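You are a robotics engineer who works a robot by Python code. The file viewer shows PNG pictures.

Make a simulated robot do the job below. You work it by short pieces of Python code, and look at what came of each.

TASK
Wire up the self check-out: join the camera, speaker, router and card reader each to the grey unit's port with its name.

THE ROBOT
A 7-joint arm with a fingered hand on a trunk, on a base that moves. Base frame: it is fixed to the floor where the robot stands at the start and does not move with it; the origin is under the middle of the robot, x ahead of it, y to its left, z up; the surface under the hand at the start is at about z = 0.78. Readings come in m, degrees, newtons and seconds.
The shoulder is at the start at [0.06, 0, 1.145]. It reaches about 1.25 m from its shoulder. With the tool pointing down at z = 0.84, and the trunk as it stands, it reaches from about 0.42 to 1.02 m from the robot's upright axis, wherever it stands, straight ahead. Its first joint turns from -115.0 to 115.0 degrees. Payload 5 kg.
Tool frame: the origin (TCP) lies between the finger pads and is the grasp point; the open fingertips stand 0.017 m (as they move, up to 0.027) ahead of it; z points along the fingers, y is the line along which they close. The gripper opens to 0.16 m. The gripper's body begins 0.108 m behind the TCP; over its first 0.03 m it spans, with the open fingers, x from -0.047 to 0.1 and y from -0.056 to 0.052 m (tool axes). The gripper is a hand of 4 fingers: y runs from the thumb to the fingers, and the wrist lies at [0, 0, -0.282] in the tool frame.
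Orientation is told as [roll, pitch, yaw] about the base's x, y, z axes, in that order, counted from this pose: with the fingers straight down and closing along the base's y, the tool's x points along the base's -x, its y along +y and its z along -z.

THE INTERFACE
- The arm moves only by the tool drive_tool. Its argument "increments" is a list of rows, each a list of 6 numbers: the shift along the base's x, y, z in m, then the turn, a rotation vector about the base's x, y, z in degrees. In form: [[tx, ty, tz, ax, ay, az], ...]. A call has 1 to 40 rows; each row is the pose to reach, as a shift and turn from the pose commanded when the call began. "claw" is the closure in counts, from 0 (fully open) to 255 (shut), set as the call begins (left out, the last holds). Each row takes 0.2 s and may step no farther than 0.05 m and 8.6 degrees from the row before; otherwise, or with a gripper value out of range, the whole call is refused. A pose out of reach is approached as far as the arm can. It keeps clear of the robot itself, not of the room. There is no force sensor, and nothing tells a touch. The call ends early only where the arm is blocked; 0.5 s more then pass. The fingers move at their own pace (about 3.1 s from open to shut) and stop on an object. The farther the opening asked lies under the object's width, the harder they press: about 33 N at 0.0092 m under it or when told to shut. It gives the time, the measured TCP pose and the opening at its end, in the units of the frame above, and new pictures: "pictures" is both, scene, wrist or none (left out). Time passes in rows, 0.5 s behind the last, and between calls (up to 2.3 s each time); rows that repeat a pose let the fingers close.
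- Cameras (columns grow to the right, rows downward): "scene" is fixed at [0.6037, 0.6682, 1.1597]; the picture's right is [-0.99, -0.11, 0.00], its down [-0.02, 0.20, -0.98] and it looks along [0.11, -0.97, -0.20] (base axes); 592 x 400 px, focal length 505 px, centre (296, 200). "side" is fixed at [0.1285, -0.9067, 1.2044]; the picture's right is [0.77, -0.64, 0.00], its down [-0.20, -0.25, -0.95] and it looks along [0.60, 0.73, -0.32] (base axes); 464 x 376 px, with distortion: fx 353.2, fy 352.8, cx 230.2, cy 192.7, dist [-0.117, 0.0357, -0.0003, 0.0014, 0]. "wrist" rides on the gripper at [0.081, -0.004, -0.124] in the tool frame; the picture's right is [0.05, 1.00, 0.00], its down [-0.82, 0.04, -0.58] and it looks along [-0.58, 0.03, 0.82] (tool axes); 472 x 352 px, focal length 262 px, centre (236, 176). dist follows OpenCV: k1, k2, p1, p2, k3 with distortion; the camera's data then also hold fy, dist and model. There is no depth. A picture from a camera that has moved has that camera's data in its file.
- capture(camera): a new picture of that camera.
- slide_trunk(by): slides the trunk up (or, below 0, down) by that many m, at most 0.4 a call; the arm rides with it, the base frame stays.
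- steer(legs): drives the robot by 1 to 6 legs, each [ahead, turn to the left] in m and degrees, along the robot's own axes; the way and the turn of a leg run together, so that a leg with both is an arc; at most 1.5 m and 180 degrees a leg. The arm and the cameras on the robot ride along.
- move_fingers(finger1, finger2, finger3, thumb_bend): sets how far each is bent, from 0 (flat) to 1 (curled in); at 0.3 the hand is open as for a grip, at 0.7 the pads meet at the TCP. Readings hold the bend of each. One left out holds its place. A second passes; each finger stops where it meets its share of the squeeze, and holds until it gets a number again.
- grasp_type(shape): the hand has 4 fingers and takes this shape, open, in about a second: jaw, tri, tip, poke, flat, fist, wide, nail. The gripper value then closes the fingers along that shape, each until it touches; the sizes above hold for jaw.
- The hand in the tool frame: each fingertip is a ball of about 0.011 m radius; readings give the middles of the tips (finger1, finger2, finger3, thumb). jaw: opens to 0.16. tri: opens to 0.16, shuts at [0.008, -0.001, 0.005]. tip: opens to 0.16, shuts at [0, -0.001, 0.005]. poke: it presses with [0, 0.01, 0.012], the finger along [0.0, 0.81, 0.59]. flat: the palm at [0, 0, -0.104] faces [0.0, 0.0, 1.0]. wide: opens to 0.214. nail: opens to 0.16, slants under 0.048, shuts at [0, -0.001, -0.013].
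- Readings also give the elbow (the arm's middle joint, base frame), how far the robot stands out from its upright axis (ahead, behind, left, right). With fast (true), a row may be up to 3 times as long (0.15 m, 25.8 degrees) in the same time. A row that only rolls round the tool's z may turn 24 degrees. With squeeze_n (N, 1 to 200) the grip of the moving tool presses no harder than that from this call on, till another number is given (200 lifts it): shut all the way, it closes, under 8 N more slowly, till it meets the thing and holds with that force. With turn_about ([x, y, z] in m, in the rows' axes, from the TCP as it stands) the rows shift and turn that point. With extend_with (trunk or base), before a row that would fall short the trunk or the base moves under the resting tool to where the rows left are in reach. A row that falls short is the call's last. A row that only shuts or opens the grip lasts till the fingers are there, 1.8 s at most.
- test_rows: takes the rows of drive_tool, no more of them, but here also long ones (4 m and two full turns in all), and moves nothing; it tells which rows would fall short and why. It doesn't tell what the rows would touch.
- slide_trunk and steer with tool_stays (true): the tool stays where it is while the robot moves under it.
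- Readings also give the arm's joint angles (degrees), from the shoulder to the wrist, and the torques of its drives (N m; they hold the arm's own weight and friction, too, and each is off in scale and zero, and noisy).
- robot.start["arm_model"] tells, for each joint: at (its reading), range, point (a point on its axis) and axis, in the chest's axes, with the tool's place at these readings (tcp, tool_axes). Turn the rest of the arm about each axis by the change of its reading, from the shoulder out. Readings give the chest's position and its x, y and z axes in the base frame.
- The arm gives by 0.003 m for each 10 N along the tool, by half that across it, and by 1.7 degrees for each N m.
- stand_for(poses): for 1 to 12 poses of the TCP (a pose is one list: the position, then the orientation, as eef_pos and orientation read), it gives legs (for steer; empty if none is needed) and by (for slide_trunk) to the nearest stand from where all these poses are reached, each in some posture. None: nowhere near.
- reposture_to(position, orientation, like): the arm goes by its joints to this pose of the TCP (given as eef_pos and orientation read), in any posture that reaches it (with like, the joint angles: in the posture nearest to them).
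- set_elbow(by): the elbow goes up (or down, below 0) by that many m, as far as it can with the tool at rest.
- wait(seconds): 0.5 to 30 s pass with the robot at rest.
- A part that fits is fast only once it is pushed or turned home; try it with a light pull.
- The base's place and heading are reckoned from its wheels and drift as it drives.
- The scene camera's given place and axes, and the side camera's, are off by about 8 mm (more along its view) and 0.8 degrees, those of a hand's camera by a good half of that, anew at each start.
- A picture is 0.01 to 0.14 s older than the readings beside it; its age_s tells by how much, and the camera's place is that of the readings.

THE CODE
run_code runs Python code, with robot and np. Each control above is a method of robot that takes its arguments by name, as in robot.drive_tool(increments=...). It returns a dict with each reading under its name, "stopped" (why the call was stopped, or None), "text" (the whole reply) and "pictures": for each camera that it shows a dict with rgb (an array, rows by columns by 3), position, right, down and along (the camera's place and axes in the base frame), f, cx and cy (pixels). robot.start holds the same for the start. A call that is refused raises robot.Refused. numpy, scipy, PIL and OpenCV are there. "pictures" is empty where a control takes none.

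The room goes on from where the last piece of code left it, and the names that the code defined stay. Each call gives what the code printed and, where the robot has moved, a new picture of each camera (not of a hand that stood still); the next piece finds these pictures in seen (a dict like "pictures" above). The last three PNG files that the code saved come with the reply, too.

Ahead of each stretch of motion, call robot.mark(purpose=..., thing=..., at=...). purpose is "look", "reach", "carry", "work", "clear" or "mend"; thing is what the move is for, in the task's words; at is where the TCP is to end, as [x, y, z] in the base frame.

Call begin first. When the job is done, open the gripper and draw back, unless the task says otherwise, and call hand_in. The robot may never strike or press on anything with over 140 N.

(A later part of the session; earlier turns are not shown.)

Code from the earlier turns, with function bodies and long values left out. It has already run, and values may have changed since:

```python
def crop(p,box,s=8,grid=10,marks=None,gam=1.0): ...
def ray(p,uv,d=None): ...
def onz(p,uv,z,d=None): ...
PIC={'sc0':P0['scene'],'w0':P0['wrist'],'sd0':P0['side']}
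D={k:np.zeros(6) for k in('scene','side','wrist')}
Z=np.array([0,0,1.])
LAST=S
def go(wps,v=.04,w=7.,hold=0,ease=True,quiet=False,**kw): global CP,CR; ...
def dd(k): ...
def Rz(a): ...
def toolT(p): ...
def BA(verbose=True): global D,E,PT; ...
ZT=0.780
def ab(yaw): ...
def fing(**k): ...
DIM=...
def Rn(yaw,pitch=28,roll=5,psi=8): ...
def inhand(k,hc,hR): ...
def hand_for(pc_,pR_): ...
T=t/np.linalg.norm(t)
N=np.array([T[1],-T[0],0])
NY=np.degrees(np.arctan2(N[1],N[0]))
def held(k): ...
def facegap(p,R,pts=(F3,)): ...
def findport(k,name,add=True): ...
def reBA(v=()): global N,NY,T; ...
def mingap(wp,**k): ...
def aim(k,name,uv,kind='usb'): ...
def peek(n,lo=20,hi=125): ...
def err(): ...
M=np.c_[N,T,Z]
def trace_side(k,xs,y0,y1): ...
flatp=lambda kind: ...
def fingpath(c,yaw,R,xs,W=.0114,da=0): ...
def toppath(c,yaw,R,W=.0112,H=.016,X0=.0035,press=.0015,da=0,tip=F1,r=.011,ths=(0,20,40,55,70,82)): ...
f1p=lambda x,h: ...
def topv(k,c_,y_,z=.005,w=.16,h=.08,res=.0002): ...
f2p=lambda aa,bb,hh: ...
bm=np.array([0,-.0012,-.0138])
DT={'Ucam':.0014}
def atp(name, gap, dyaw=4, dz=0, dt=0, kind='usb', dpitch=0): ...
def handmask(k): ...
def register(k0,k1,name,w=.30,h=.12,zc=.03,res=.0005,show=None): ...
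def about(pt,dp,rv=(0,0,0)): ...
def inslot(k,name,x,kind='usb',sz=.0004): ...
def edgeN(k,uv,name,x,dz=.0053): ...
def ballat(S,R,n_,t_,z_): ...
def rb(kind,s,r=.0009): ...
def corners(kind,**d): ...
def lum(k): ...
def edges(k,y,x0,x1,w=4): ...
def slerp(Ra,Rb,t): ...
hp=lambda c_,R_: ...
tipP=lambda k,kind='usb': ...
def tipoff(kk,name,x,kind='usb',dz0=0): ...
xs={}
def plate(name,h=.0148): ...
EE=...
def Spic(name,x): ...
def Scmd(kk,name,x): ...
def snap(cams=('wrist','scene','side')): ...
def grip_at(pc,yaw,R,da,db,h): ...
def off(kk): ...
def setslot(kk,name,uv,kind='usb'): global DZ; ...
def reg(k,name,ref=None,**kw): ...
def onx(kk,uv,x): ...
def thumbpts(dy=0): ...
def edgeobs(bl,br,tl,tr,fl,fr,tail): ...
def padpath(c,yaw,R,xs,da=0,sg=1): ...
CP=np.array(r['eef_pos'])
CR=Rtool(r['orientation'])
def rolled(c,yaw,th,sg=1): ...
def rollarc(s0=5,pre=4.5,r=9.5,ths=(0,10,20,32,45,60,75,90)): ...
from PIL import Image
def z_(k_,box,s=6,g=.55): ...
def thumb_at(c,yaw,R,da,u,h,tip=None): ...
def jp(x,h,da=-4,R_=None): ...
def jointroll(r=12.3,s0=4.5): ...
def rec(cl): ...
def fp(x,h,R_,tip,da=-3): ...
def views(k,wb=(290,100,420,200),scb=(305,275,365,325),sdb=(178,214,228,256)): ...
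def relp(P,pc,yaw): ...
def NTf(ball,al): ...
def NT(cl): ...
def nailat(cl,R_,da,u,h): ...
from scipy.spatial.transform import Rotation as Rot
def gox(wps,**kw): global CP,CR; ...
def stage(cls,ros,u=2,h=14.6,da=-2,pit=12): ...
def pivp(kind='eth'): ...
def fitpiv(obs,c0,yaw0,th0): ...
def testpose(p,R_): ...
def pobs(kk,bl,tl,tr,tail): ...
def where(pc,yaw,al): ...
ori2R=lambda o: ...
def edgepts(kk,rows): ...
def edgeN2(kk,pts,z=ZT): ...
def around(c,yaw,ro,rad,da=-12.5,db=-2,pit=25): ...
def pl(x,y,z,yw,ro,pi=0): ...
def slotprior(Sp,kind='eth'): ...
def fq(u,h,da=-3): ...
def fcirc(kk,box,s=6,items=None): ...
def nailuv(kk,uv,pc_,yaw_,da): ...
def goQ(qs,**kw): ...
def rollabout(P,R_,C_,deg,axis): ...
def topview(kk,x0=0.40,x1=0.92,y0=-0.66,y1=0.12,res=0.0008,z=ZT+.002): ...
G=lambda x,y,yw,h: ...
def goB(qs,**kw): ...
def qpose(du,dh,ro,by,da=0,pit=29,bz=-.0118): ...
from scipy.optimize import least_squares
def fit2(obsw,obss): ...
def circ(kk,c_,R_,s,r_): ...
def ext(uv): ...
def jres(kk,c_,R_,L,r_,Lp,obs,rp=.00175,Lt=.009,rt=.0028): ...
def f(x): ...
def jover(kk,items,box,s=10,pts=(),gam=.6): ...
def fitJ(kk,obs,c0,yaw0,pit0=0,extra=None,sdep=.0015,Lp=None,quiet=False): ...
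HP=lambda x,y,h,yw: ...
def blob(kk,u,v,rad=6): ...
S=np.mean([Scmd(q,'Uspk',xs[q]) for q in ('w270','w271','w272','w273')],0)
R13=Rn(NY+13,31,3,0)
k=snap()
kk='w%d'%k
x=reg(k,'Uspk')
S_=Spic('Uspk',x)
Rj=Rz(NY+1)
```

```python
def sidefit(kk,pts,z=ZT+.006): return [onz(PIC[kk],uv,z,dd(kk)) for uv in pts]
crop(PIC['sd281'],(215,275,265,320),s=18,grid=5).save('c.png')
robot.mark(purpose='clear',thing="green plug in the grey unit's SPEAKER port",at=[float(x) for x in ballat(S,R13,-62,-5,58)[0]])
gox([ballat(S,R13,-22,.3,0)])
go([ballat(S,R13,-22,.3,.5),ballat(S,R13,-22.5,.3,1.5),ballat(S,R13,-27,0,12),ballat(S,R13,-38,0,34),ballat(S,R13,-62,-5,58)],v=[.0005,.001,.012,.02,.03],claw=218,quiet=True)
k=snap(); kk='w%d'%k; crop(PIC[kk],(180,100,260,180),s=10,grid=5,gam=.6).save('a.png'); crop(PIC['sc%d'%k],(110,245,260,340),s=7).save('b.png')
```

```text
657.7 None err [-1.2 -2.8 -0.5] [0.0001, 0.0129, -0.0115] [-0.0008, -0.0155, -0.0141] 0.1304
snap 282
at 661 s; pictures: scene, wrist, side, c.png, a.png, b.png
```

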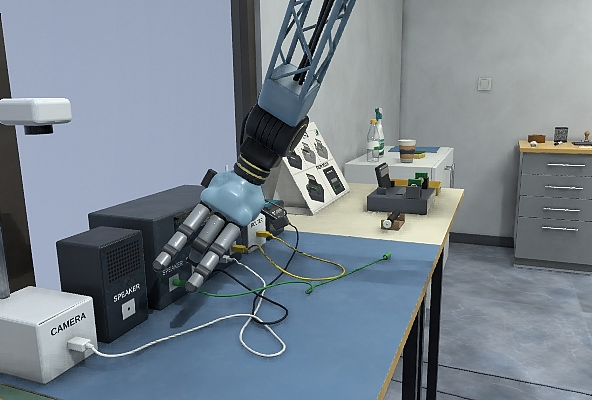

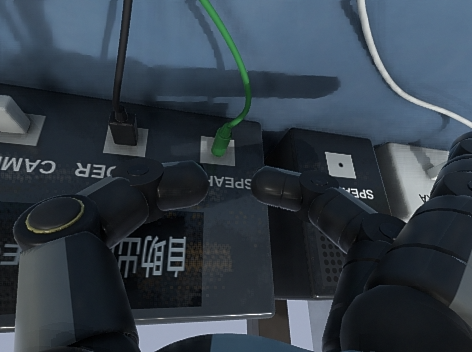

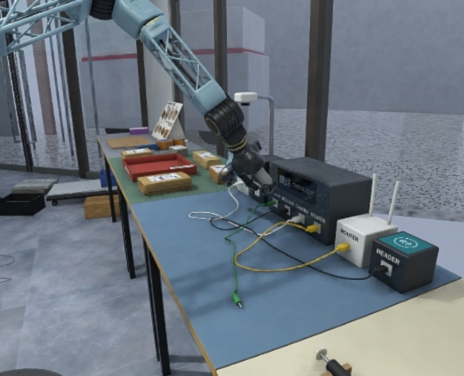

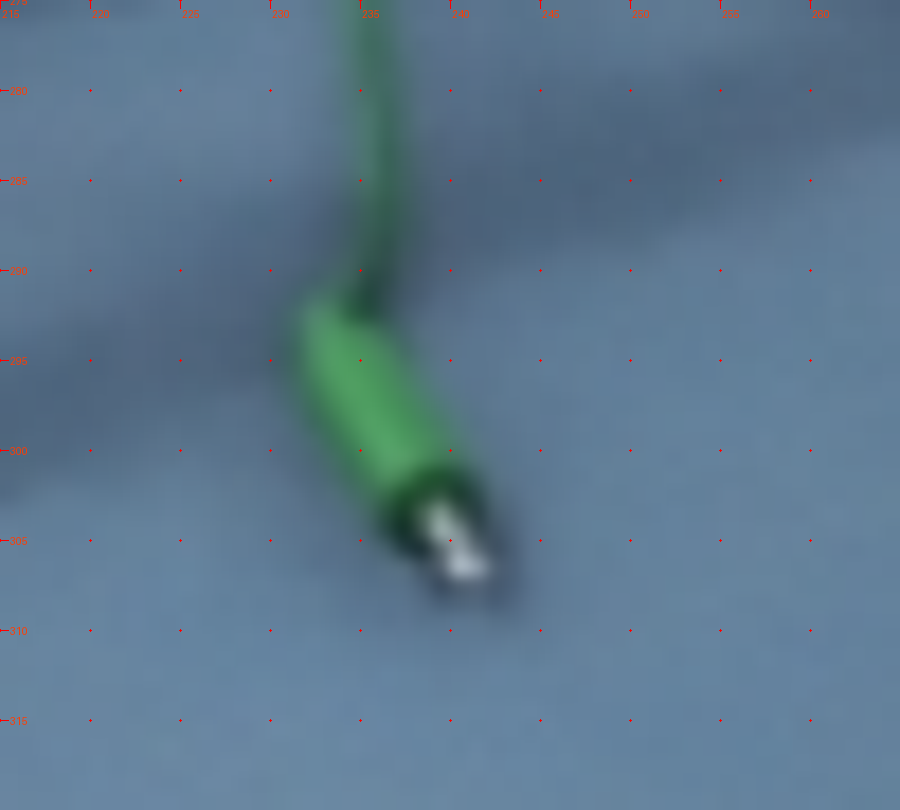

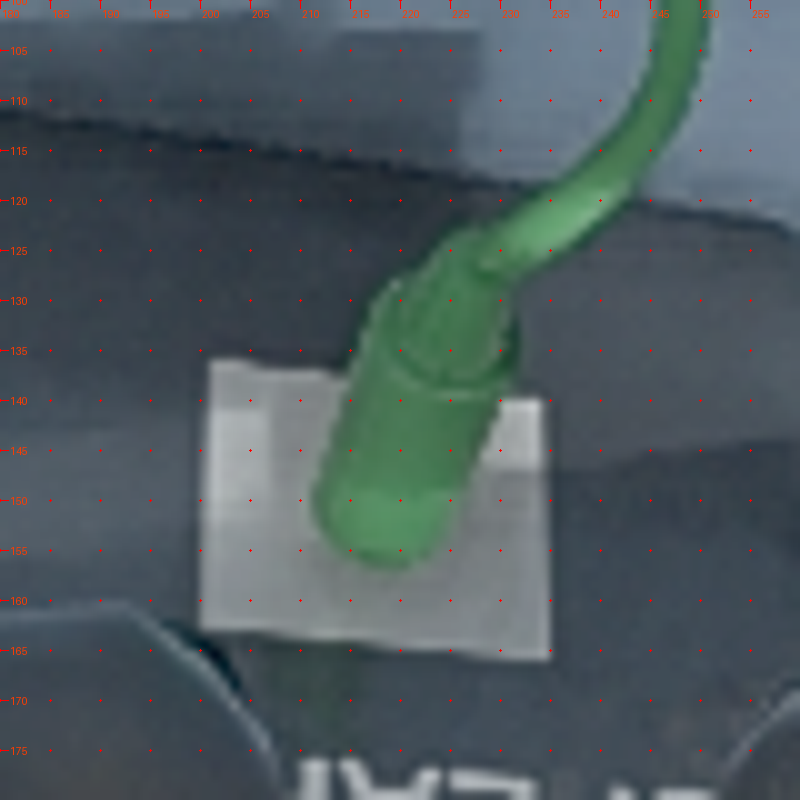

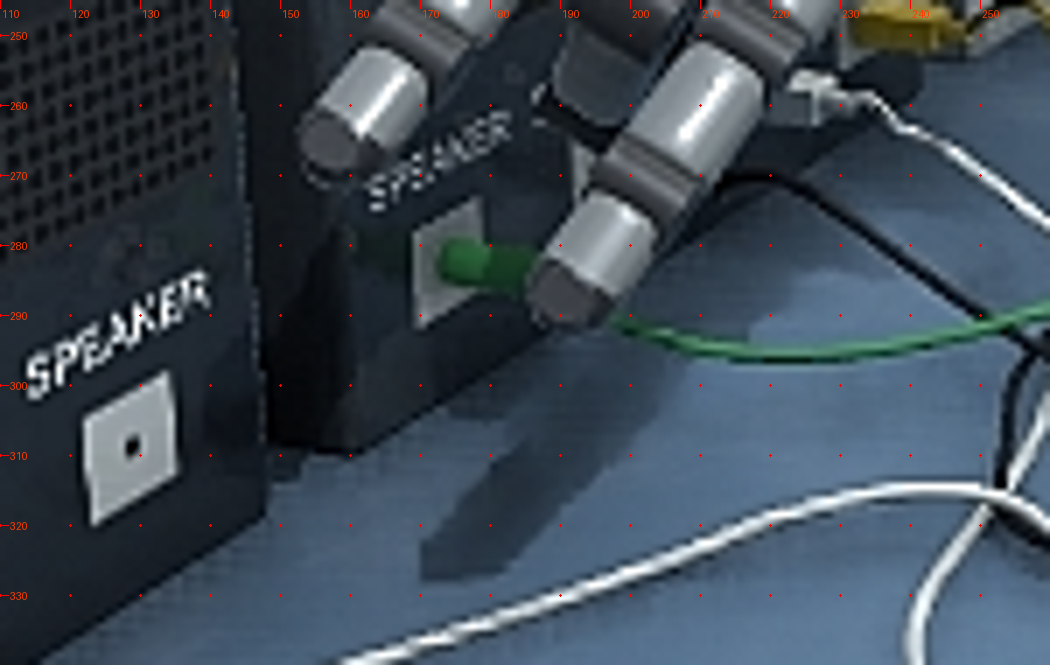

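```python
A1,A2=sidefit('sd281',[(232.8,292.5),(239.1,303.6)]); d_=A2-A1; yaw=float(np.degrees(np.arctan2(d_[1],d_[0]))); a,b=ab(yaw); g2=A2-a*.014; print(g2,yaw,np.linalg.norm(d_))
R=Rn(yaw,24,5,1); ph,_=grip_at(g2,yaw,R,-18,-1,46); testpose(ph,R)
robot.mark(purpose='reach',thing='second green speaker plug',at=[float(x) for x in grip_at(g2,yaw,R,-11.5,-.5,17)[0]])
go([grip_at(np.array([.74,-.25,0]),-35,Rn(-35,28,4,0),0,0,115),grip_at(np.array([.58,-.385,0]),-95,Rn(-95,25,5,0),0,0,85),(ph,R)],v=[.04,.04,.02],w=7,quiet=True)
k=snap(); kk='w%d'%k; err(); print(LAST['joint angles'])
crop(PIC[kk],(190,85,290,180),s=10,grid=5,gam=.6).save('a.png')
```

```text
[ 0.515  -0.4574  0.786 ] -112.4318242654774 0.040469962330441846
every row is in reach
fingertips at the last pose, as now bent (base frame): [[0.648, -0.462, 0.825], [0.542, -0.451, 0.826], [0.626, -0.512, 0.85], [0.498, -0.433, 0.824]]
snap 283
short by N,T,Z [-0.1  1.4  0.2]
[16.7, 56.6, -21.7, 111.7, -42.3, 8.3, 36.1]
at 665 s; pictures: scene, wrist, side, a.png
```

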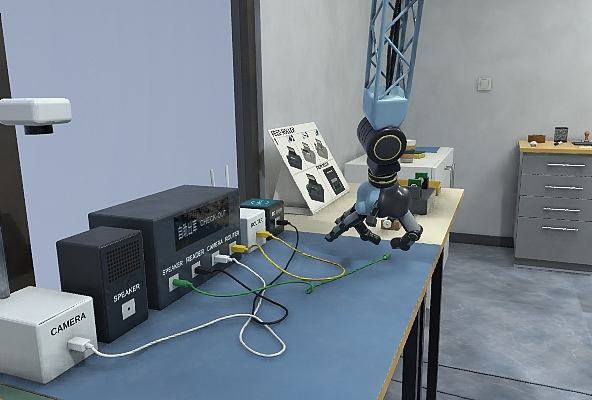

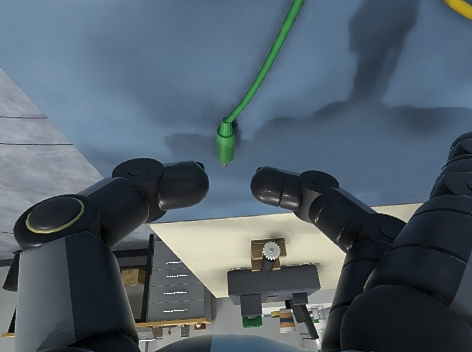

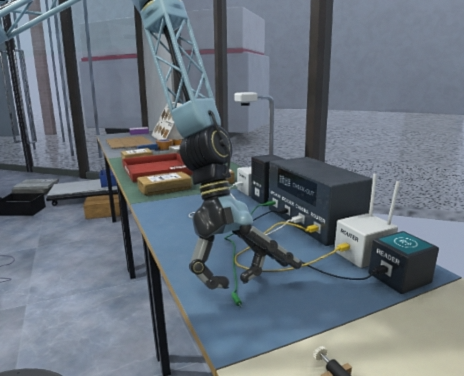

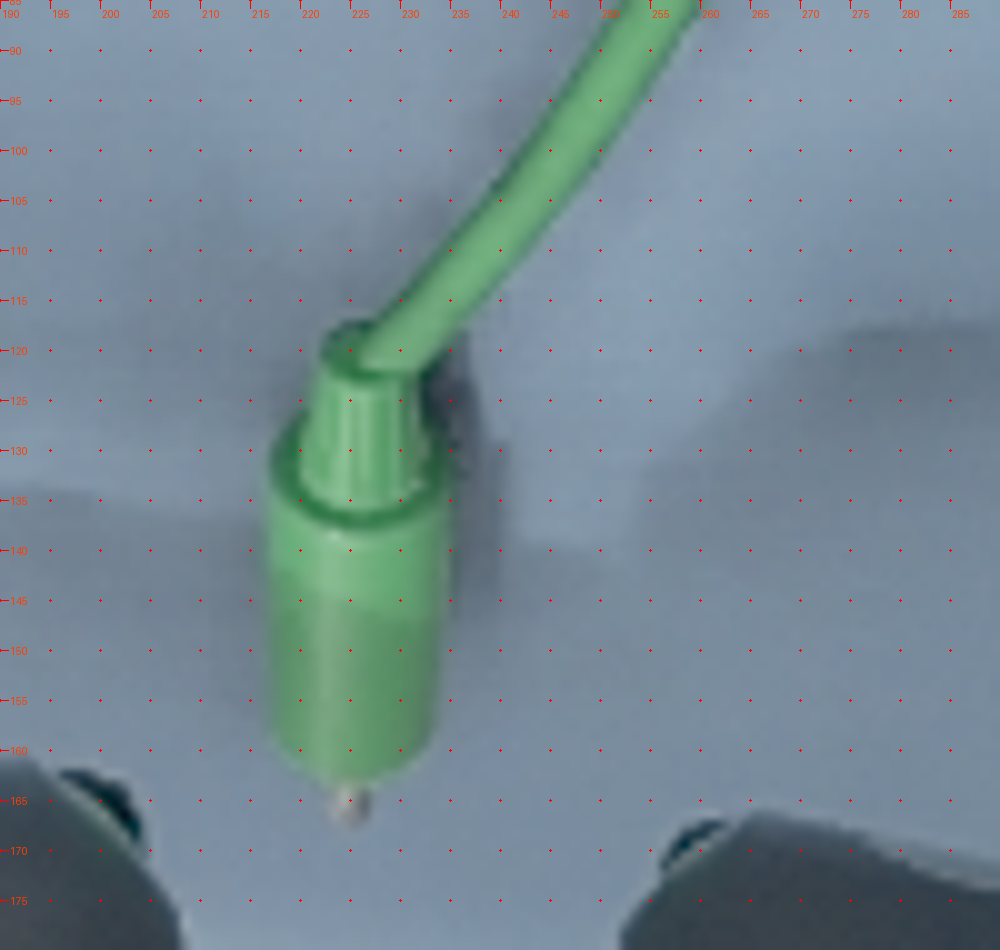

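```python
og_=dict(rear=dict(l=217,r=235,b=138.1),front=dict(l=217.1,r=233.5,b=163.7),pin=dict(x=225,b=167.9),tail=dict(x=226.3,y=120.2))
s=least_squares(lambda x: jres('w283',np.r_[x[:2],ZT+.006],Rz(x[2]),.028,.00575,.0122,og_,Lt=.010),[*g2[:2],yaw],x_scale=[.001,.001,1]); print(s.x,np.round(s.fun,1),off('w283')*1e3)
g2=np.r_[s.x[:2],ZT+.006]; yaw=float(s.x[2]); a,b=ab(yaw); R=Rn(yaw,24,5,1); og=off('w283'); og[2]=0
go([grip_at(g2+og*.5,yaw,R,-12.5,-.5,30),grip_at(g2+og*.5,yaw,R,-12.5,-.5,18.5)],v=[.012,.006],claw=230,quiet=True)
k=snap(); kk='w%d'%k; err(); print(LAST['joint torques']); where(g2,yaw,76)
jover(kk,[(g2,Rz(yaw))],(180,120,310,210),8).save('a.png')
```

```text
[   0.5174   -0.4569 -111.5449] [-0.   0.   0.2  0.3 -0.3 -0.5  0.  -0.1  0.   0.2] [-1.0126  2.7671 -0.2825]
snap 284
short by N,T,Z [ 0.2  2.7 -0.6]
[0.31, -43.0, -13.27, -6.24, 0.05, -0.15, -0.34]
ball [-10.4  18.2  19.3] nail [-5.1 12.1  7.3] thumb [-10.6 -20.   17.2] f1 [-40.7 123.7  19. ]
at 666 s; pictures: scene, wrist, side, a.png
```

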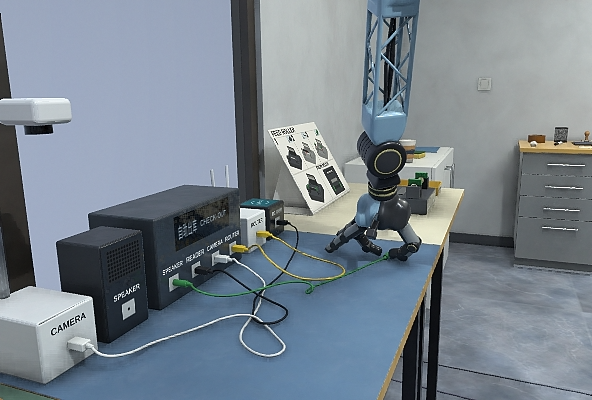

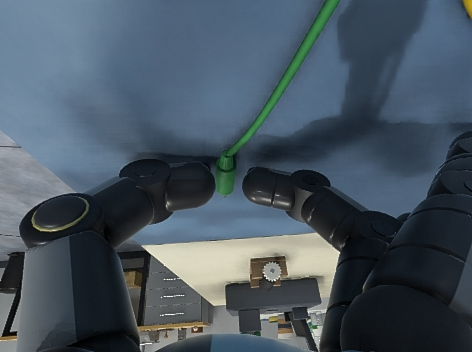

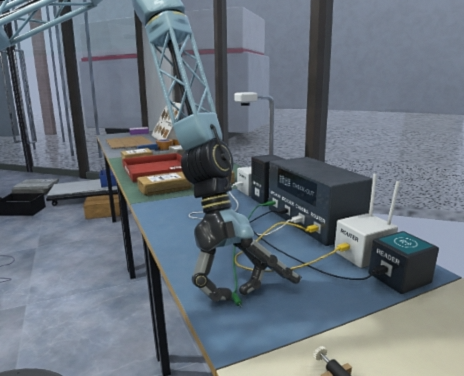

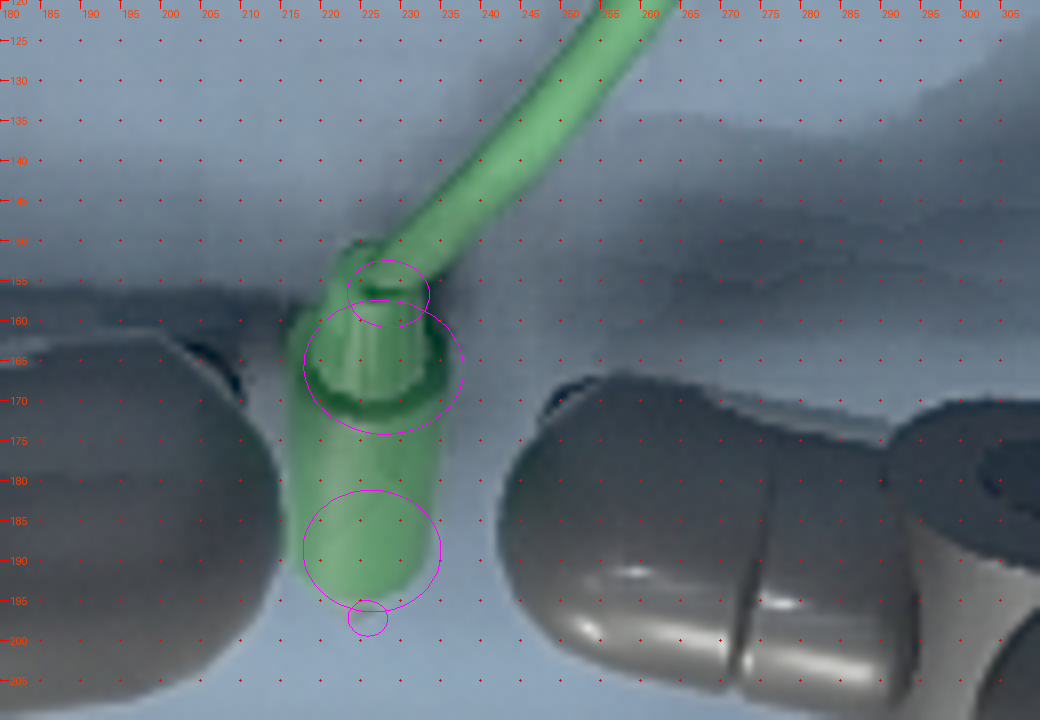

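```python
gox([(CP-Z*.0021-b*.0012-a*.0012,CR)])
gox([(CP,CR)],claw=255,squeeze_n=6)
robot.mark(purpose='carry',thing="green plug to the speaker's port",at=[float(x) for x in PT['spk']-N*.035])
go([(CP+Z*.018,CR)],v=.007,ease=False,quiet=True)
go([(CP+Z*.012-a*.006,CR)],v=.007,ease=False,quiet=True,squeeze_n=15)
fing(finger1=0,finger3=0)
k=snap(); kk='w%d'%k
crop(PIC[kk],(200,145,260,205),s=16,grid=5,gam=.6).save('a.png'); crop(PIC['sd%d'%k],(205,265,265,310),s=16).save('b.png')
```

```text
667.1 None err [-0.6  0.2 -0.3] [-0.0002, 0.0183, -0.0122] [-0.0001, -0.02, -0.0135] 0.0151
668.4 None err [-0.2  0.2  0.1] [-0.0004, 0.0124, -0.0108] [-0.0004, -0.0155, -0.0139] 0.0038
671.5 0.1214 [0.09, 0.74, 0.09, 0.59] [[0.0297, 0.1173, -0.0088], [-0.0004, 0.0124, -0.0108], [-0.03, 0.1164, -0.01], [-0.0004, -0.0155, -0.0139]] [0.5222, -0.4449, 0.814] [5.3, -24.1, -112.9]
snap 285
at 672 s; pictures: scene, wrist, side, a.png, b.png
```

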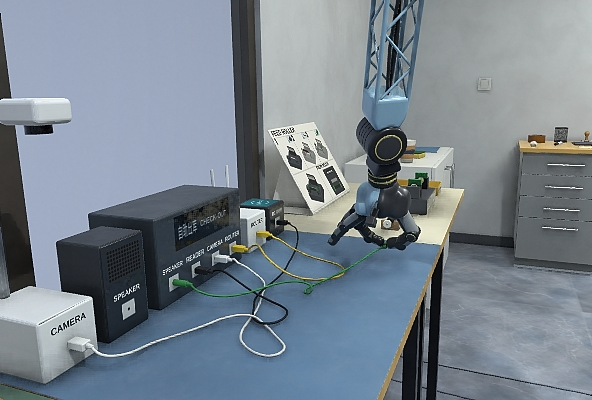

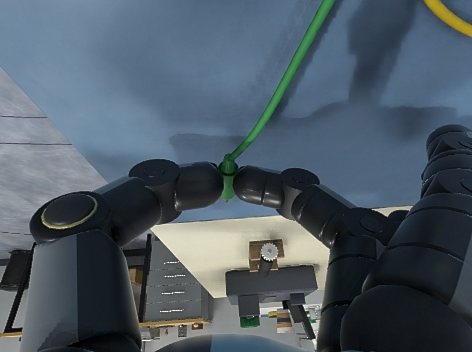

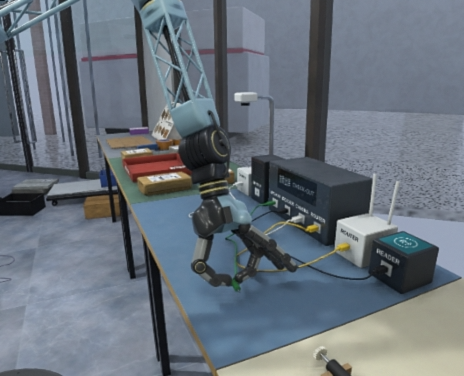

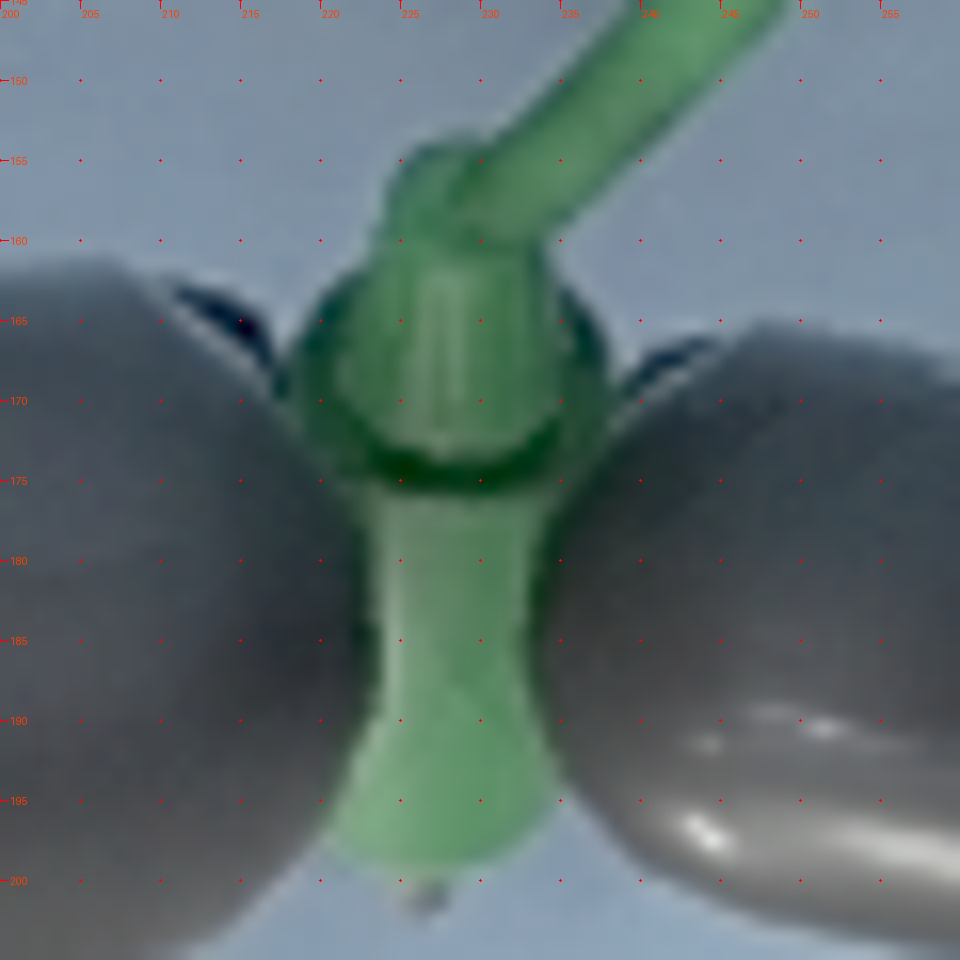

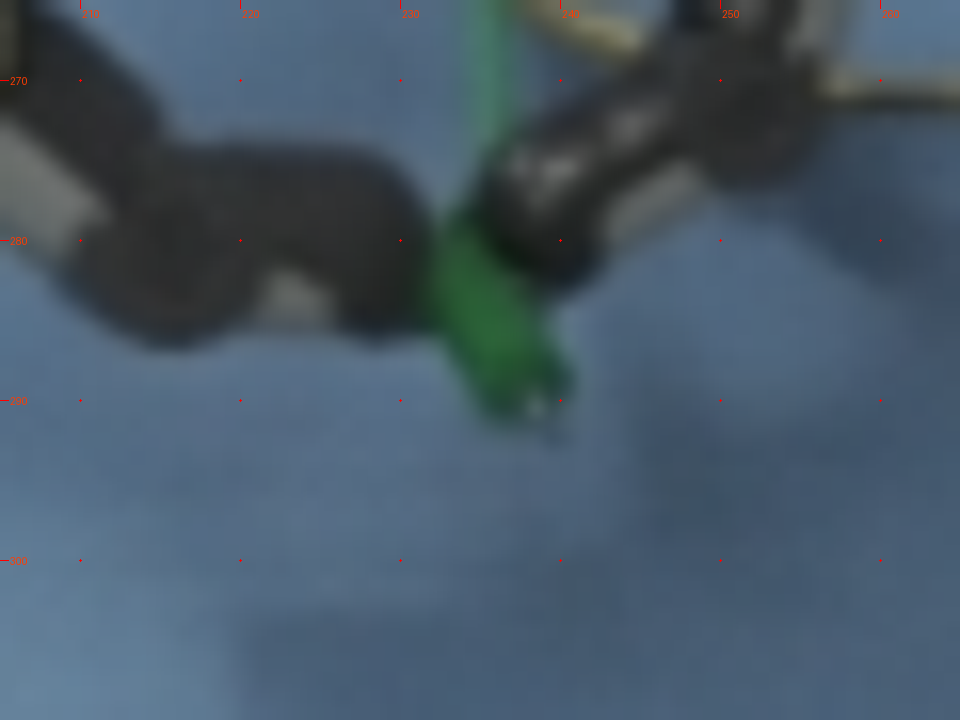

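```python
Rt,pt=toolT(PIC['w285']); Bm=pt+Rt@bm; c0=Bm+a*.0115+b*.001-Z*.011
ob=dict(rear=dict(l=218,r=238.3,b=176.1),front=dict(x=226.9,b=199.6),pin=dict(x=226.3,b=202.5),tail=dict(x=228.6,t=153.3))
hc,hR,Lp=fitJ('w285',ob,c0,yaw)
HC,HR=inhand('w285',hc,hR); print(HC,Rot.from_matrix(HR).as_euler('zyx',degrees=True))
def atj(name,gap,dyaw=4,roll=9,dz=0):
    Rr=Rz(NY+dyaw)@Rot.from_euler('x',roll,degrees=True).as_matrix()
    tip=PT[name]+T*(DT[name]+.002)+Z*dz-N*(gap-DIM['jack'][3]); return hand_for(tip-Rr[:,0]*(.014+DIM['jack'][3]),Rr)
HPr=lambda x,y,h,yw,ro: hand_for(np.array([x,y,ZT+h*1e-3]),Rz(yw)@Rot.from_euler('x',ro,degrees=True).as_matrix())
testpose(*atj('spk',.045)); testpose(*atj('spk',.0))
# the camera's head, from the two fixed cameras
def tri(o):
    A=np.zeros((3,3));B=np.zeros(3)
    for kk,uv in o:
        c_,v=ray(PIC[kk],uv,dd(kk)); v=v/np.linalg.norm(v); P=np.eye(3)-np.outer(v,v); A+=P; B+=P@c_
    return np.linalg.solve(A,B)
X=tri([('sc285',(38,133)),('sd285',(245,105))]); print('head',X,((X-PT['spk'])@M*1e3).round(0))
```

```text
[   0.5181   -0.4518    0.8154 -111.3823   -2.0045    0.012 ] sd [0.4 1.1 0.6 0.3 0.7 0.8] [ 0.3 -0.6  0.3 -0.2 -0.2  0.2  0.1  0.2 -0.2 -0.2 -0.4]
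[-0.006  -0.0017  0.0006] [-178.3522  -22.1407 -174.9331]
every row is in reach
fingertips at the last pose, as now bent (base frame): [[0.89, 0.083, 0.842], [0.895, -0.026, 0.83], [0.943, 0.066, 0.864], [0.888, -0.053, 0.827]]
every row is in reach
fingertips at the last pose, as now bent (base frame): [[0.933, 0.07, 0.842], [0.938, -0.038, 0.83], [0.986, 0.054, 0.864], [0.931, -0.065, 0.827]]
head [1.0054 0.0586 1.1133] [ 13. 122. 294.]
at 672 s; pictures: scene, wrist, side
```

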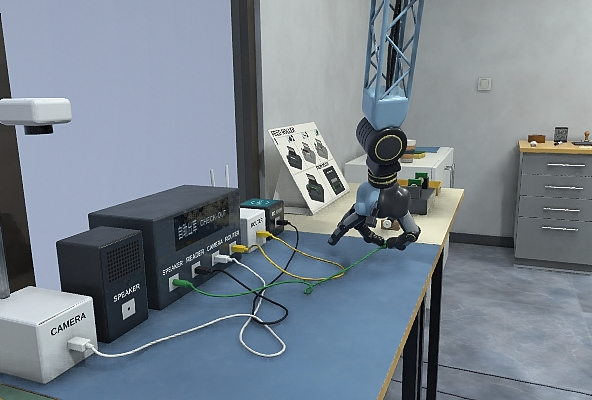

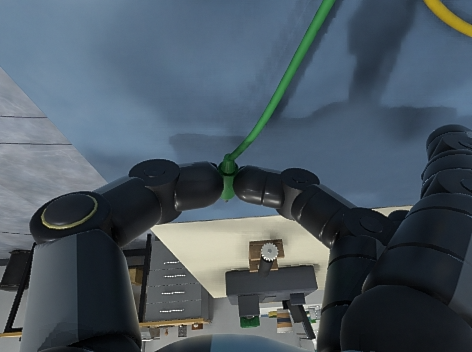

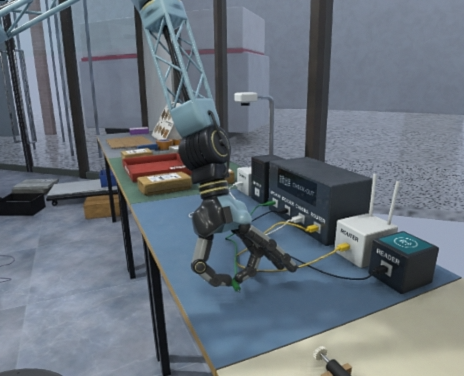

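```python
go([HPr(.555,-.37,90,-95,0),HPr(.64,-.22,115,-62,2),HPr(.77,-.075,100,-28,6),atj('spk',.075,dz=.012),atj('spk',.045)],v=[.035,.04,.04,.03,.013],w=7,quiet=True)
k=snap(); kk='w%d'%k; err(); topview('sd%d'%k).save('b.png'); crop(PIC[kk],(195,145,265,240),s=10,grid=5,gam=.7).save('a.png'); print(LAST['joint angles'])
```

```text
snap 286
short by N,T,Z [-0.3  0.1 -0.3]
[-10.7, 64.1, -24.1, 89.4, -91.0, -27.3, 27.0]
at 676 s; pictures: scene, wrist, side, b.png, a.png
```

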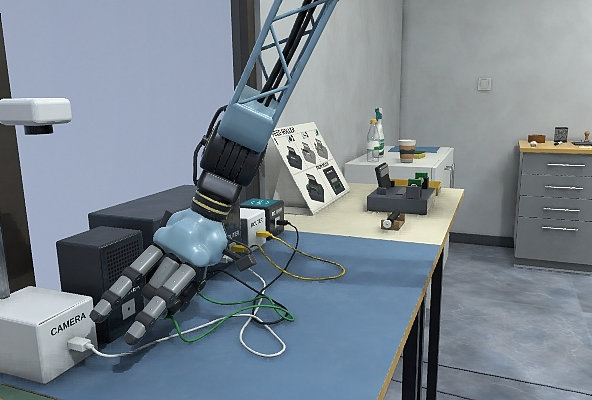

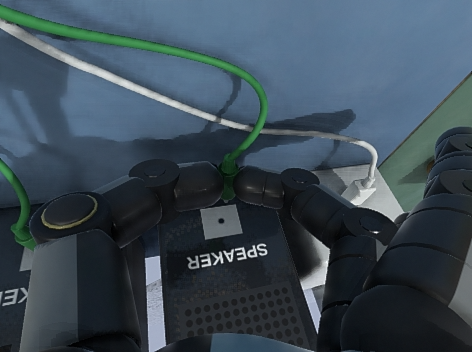

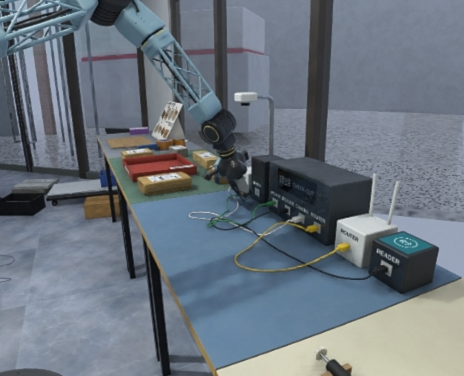

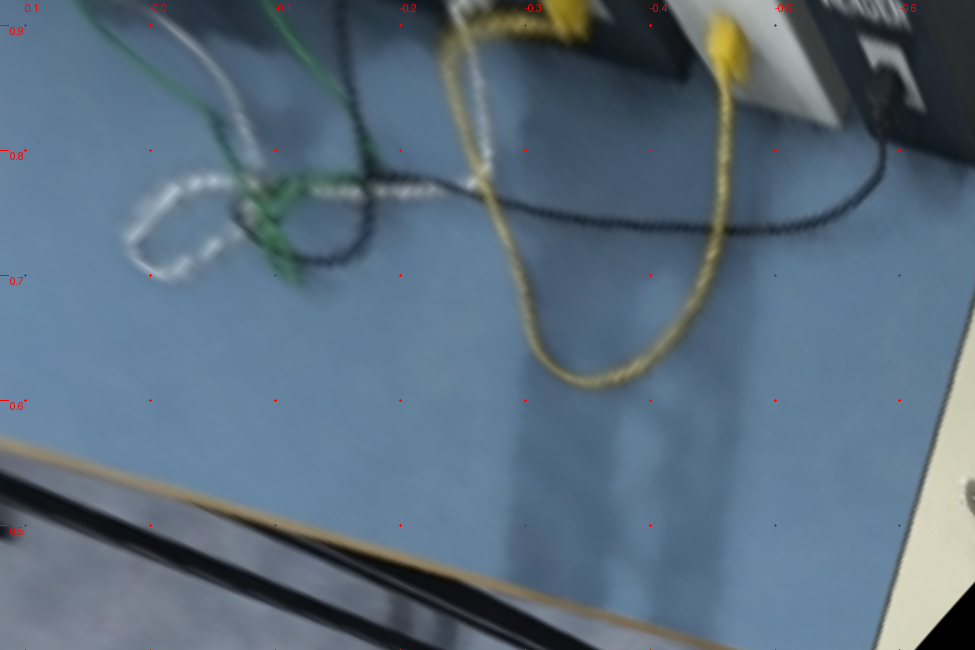

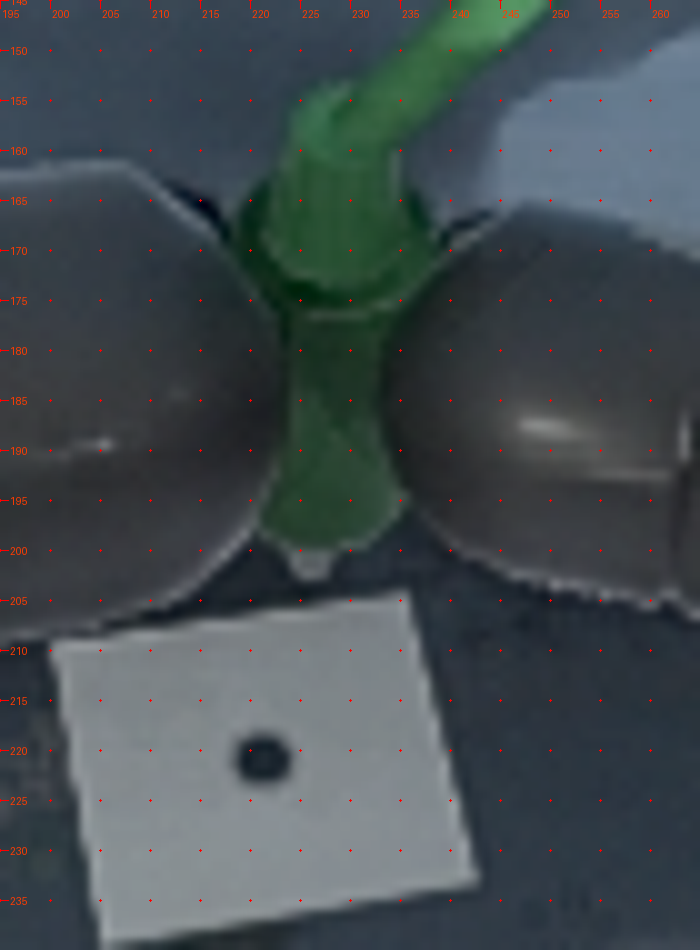

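```python
uv=blob('w286',221,221); print(uv)
REF='w286'; e=setslot('w286','spk',uv,'jack'); x=reg(286,'spk',w=.075); tipoff('w286','spk',x,'jack')
for q in [(200,209.3),(235.8,204),(243,233.3),(205.3,239.8)]:
    c_,v=ray(PIC['w286'],q,D['wrist']);X=c_+v*((PT['spk']-c_)@N)/(v@N); print(((X-PT['spk'])@M*1000).round(1))
print(Rot.from_matrix(M.T@held('w286')[1]).as_euler('ZYX',degrees=True))
tp=tipP('w286','jack')
go([about(tp,(-e[0]-5.5,-e[1]+.2,-e[2]))],v=.012,quiet=True)
k=snap(); kk='w%d'%k; x=reg(k,'spk',w=.075); tipoff(kk,'spk',x,'jack'); err(); print(facegap(CP,CR))
S_=Spic('spk',x); jover(kk,[held(kk)],(205,160,255,225),15,pts=[S_],gam=.7).save('a.png'); crop(PIC['sc%d'%k],(50,270,190,370),s=8).save('b.png')
```

```text
(np.float64(221.31478681584517), np.float64(220.98714847293618))
tip - slot N,T,Z mm [-34.8   0.9   0.2] slot - model [ 0.4 -0.8]
face shift T,Z,N mm, roll,yaw [0. 0. 0. 0. 0.] corr 1.0 21673
tip - slot N,T,Z [-34.8   0.9   0.2]
[  0.  -15.1 -13.9]
[ -0.   15.6 -14.1]
[-0.  15.6 12.6]
[  0.  -14.8  12.6]
[ 3.8852 -0.1933  8.9596]
snap 287
face shift T,Z,N mm, roll,yaw [ 2.08 -0.04  1.74 -0.07  0.02] corr 0.9 16941
tip - slot N,T,Z [-5.5 -0.3  0.1]
short by N,T,Z [0.1 2.1 0.1]
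[0.022]
at 677 s; pictures: scene, wrist, side, a.png, b.png
```

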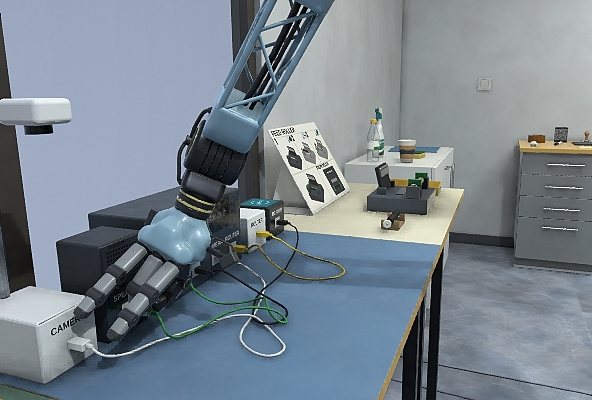

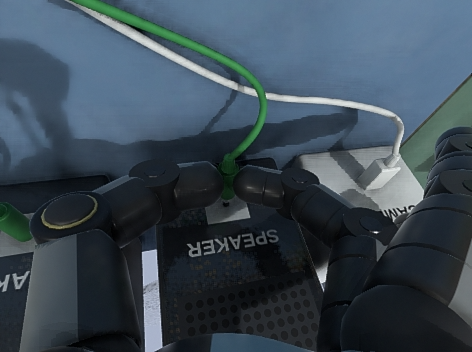

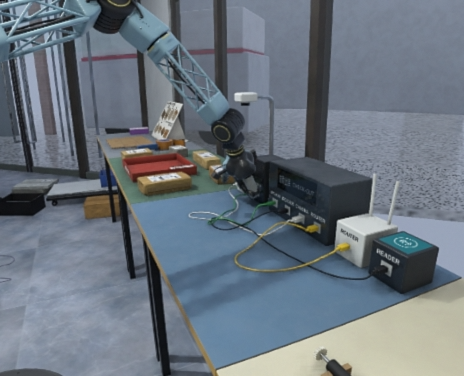

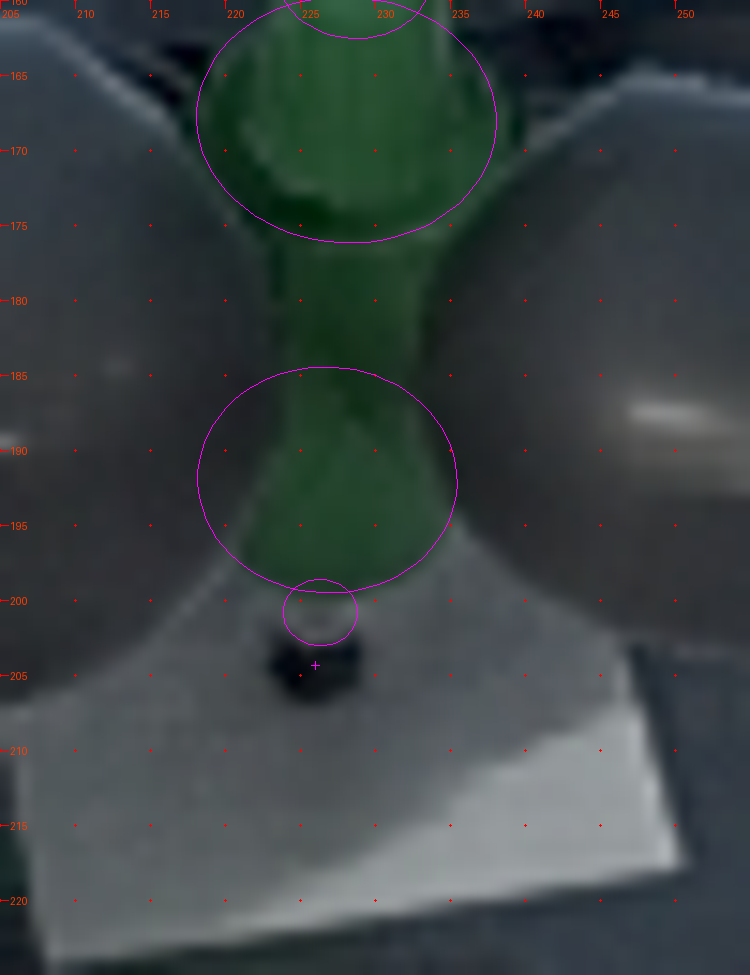

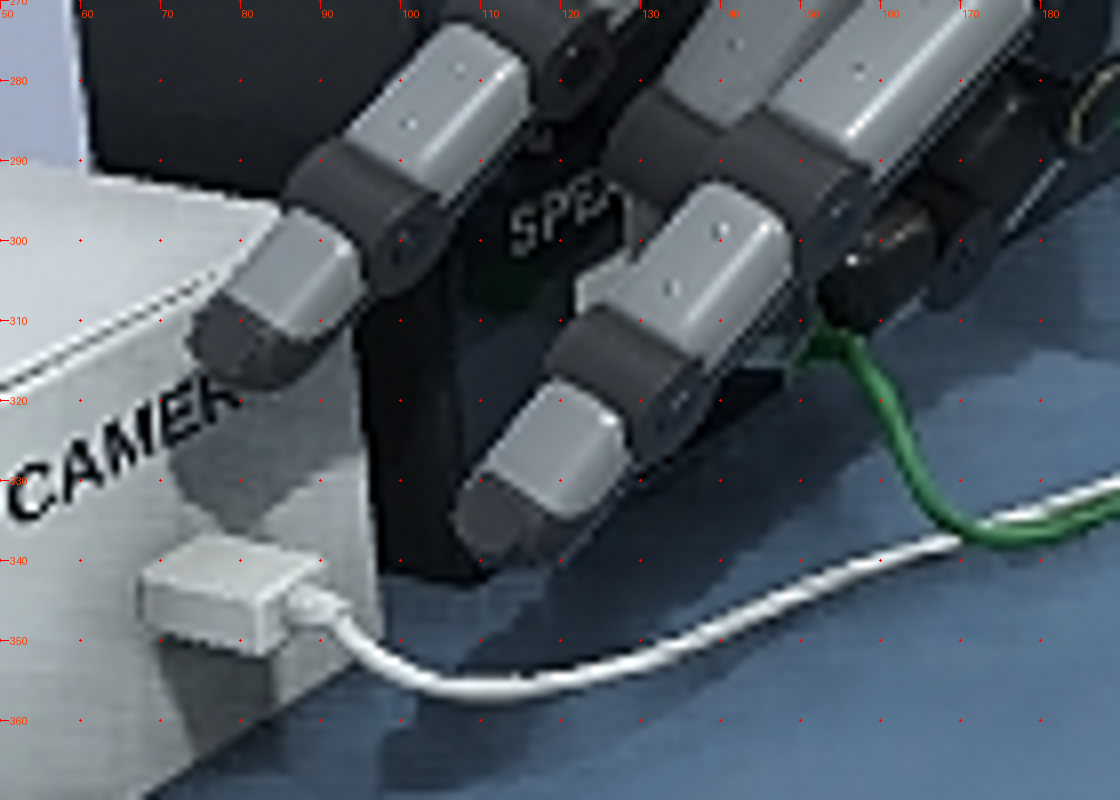

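```python
robot.mark(purpose='work',thing="green plug into the speaker's port",at=[float(x) for x in CP+N*.018])
tp=tipP(kk,'jack')
go([about(tp,(4,.3,0)),about(tp,(8.5,.4,0)),about(tp,(13.5,.5,0))],v=.0045,ease=False,quiet=True)
k=snap(); kk='w%d'%k; x=reg(k,'spk',w=.075); tipoff(kk,'spk',x,'jack'); err(); print(facegap(CP,CR),LAST['joint torques'])
S_=Spic('spk',x); jover(kk,[held(kk)],(205,145,255,220),14,pts=[S_],gam=.6).save('a.png'); crop(PIC['sc%d'%k],(50,270,190,370),s=8).save('b.png')
```

```text
snap 288
face shift T,Z,N mm, roll,yaw [ 0.46  0.15  1.48 -0.08  0.05] corr 0.84 14410
tip - slot N,T,Z [8.2 0.4 1.1]
short by N,T,Z [2.1 1.8 0.5]
[0.008] [0.38, -53.67, -13.83, -14.36, 1.13, -0.06, -0.15]
at 679 s; pictures: scene, wrist, side, a.png, b.png
```

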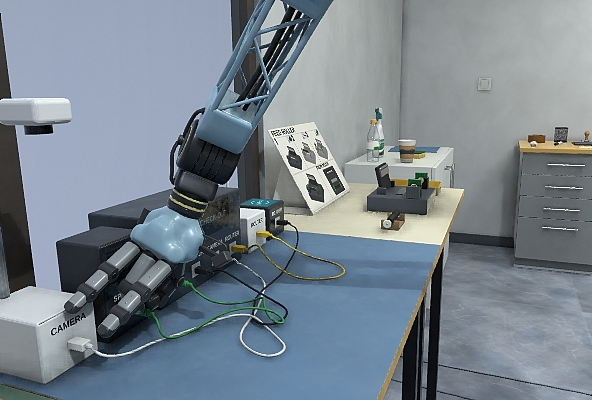

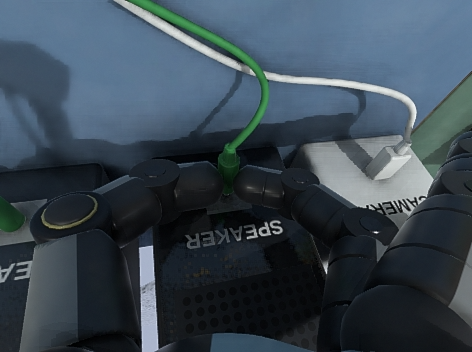

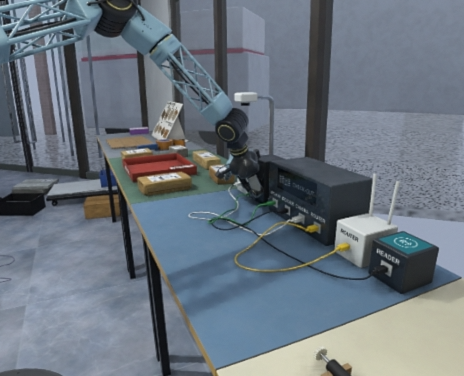

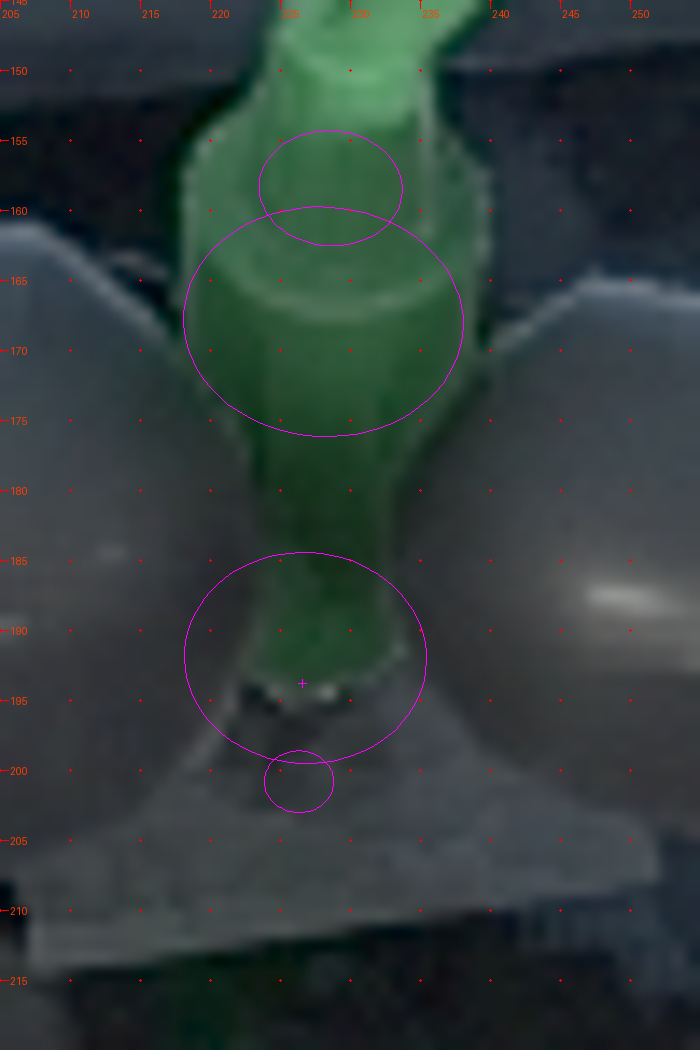

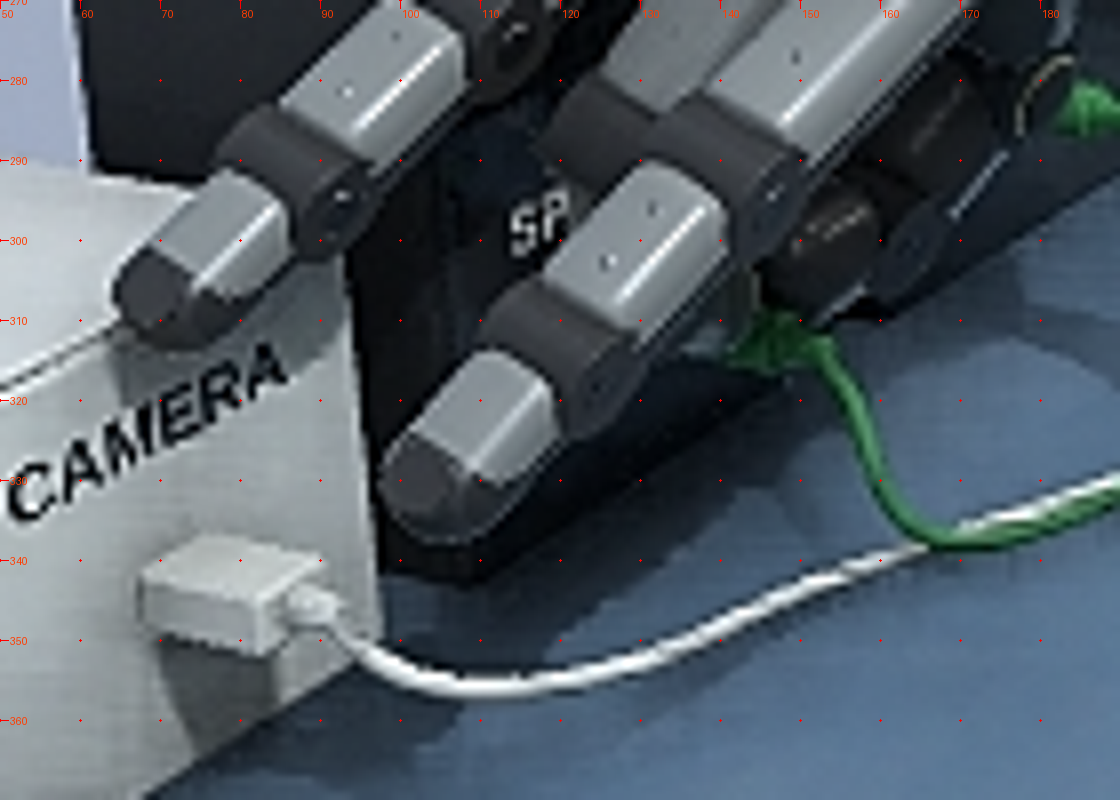

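```python
print(LAST['t'],CP,kk)
sh=Image.new('RGB',(1440,720))
sh.paste(crop(PIC['w288'],(214,182,238,206),s=30,grid=2,gam=.45),(0,0)); sh.paste(crop(PIC['w272'],(215,187,239,211),s=30,grid=2,gam=.45),(720,0)); sh.save('a.png')
crop(PIC['w288'],(208,135,252,180),s=20,grid=2,gam=.55).save('b.png')
hc0,hR0=held('w288'); c0=hc0-hR0[:,0]*.0083
ob=dict(rear=dict(l=217.8,r=240.0,b=167.8),front=dict(x=227,b=194.0),tail=dict(x=229.6))
hc,hR,Lp=fitJ('w288',ob,c0,NY+4,sdep=.0007,Lp=.0128)
tip=hc+hR[:,0]*(.014+.0128); print('tip-slot',((tip-Spic('spk',xs['w288']))@M*1e3).round(1),'slip',((hc-hc0)@hR0*1e3).round(1))
for q in ('w286','w287','w288'): print(q,((Scmd(q,'spk',xs[q])-PT['spk'])@M*1e3).round(1),((np.array(EE[q])-PT['spk'])@M*1e3).round(1))
```

```text
678.6 [ 0.9387 -0.0465  0.8177] w288
[  0.9343  -0.0496   0.8198 -12.7119  -0.987    0.0128] sd [0.6 0.1 0.4 0.4 0.7 0.1] [ 1.6 -1.9  0.   0.1 -0.   0.2 -0.5  0. ]
tip-slot [-0.2 -0.5  1.8] slip [-8.5  0.   0.4]
w286 [2.9 2.3 0.2] [-64.6   3.   -1. ]
w287 [ 2.5  0.9 -0.2] [-35.7   0.4  -1.5]
w288 [ 0.3  1.  -1.6] [-24.2   1.1  -1.9]
at 679 s; pictures: a.png, b.png
```

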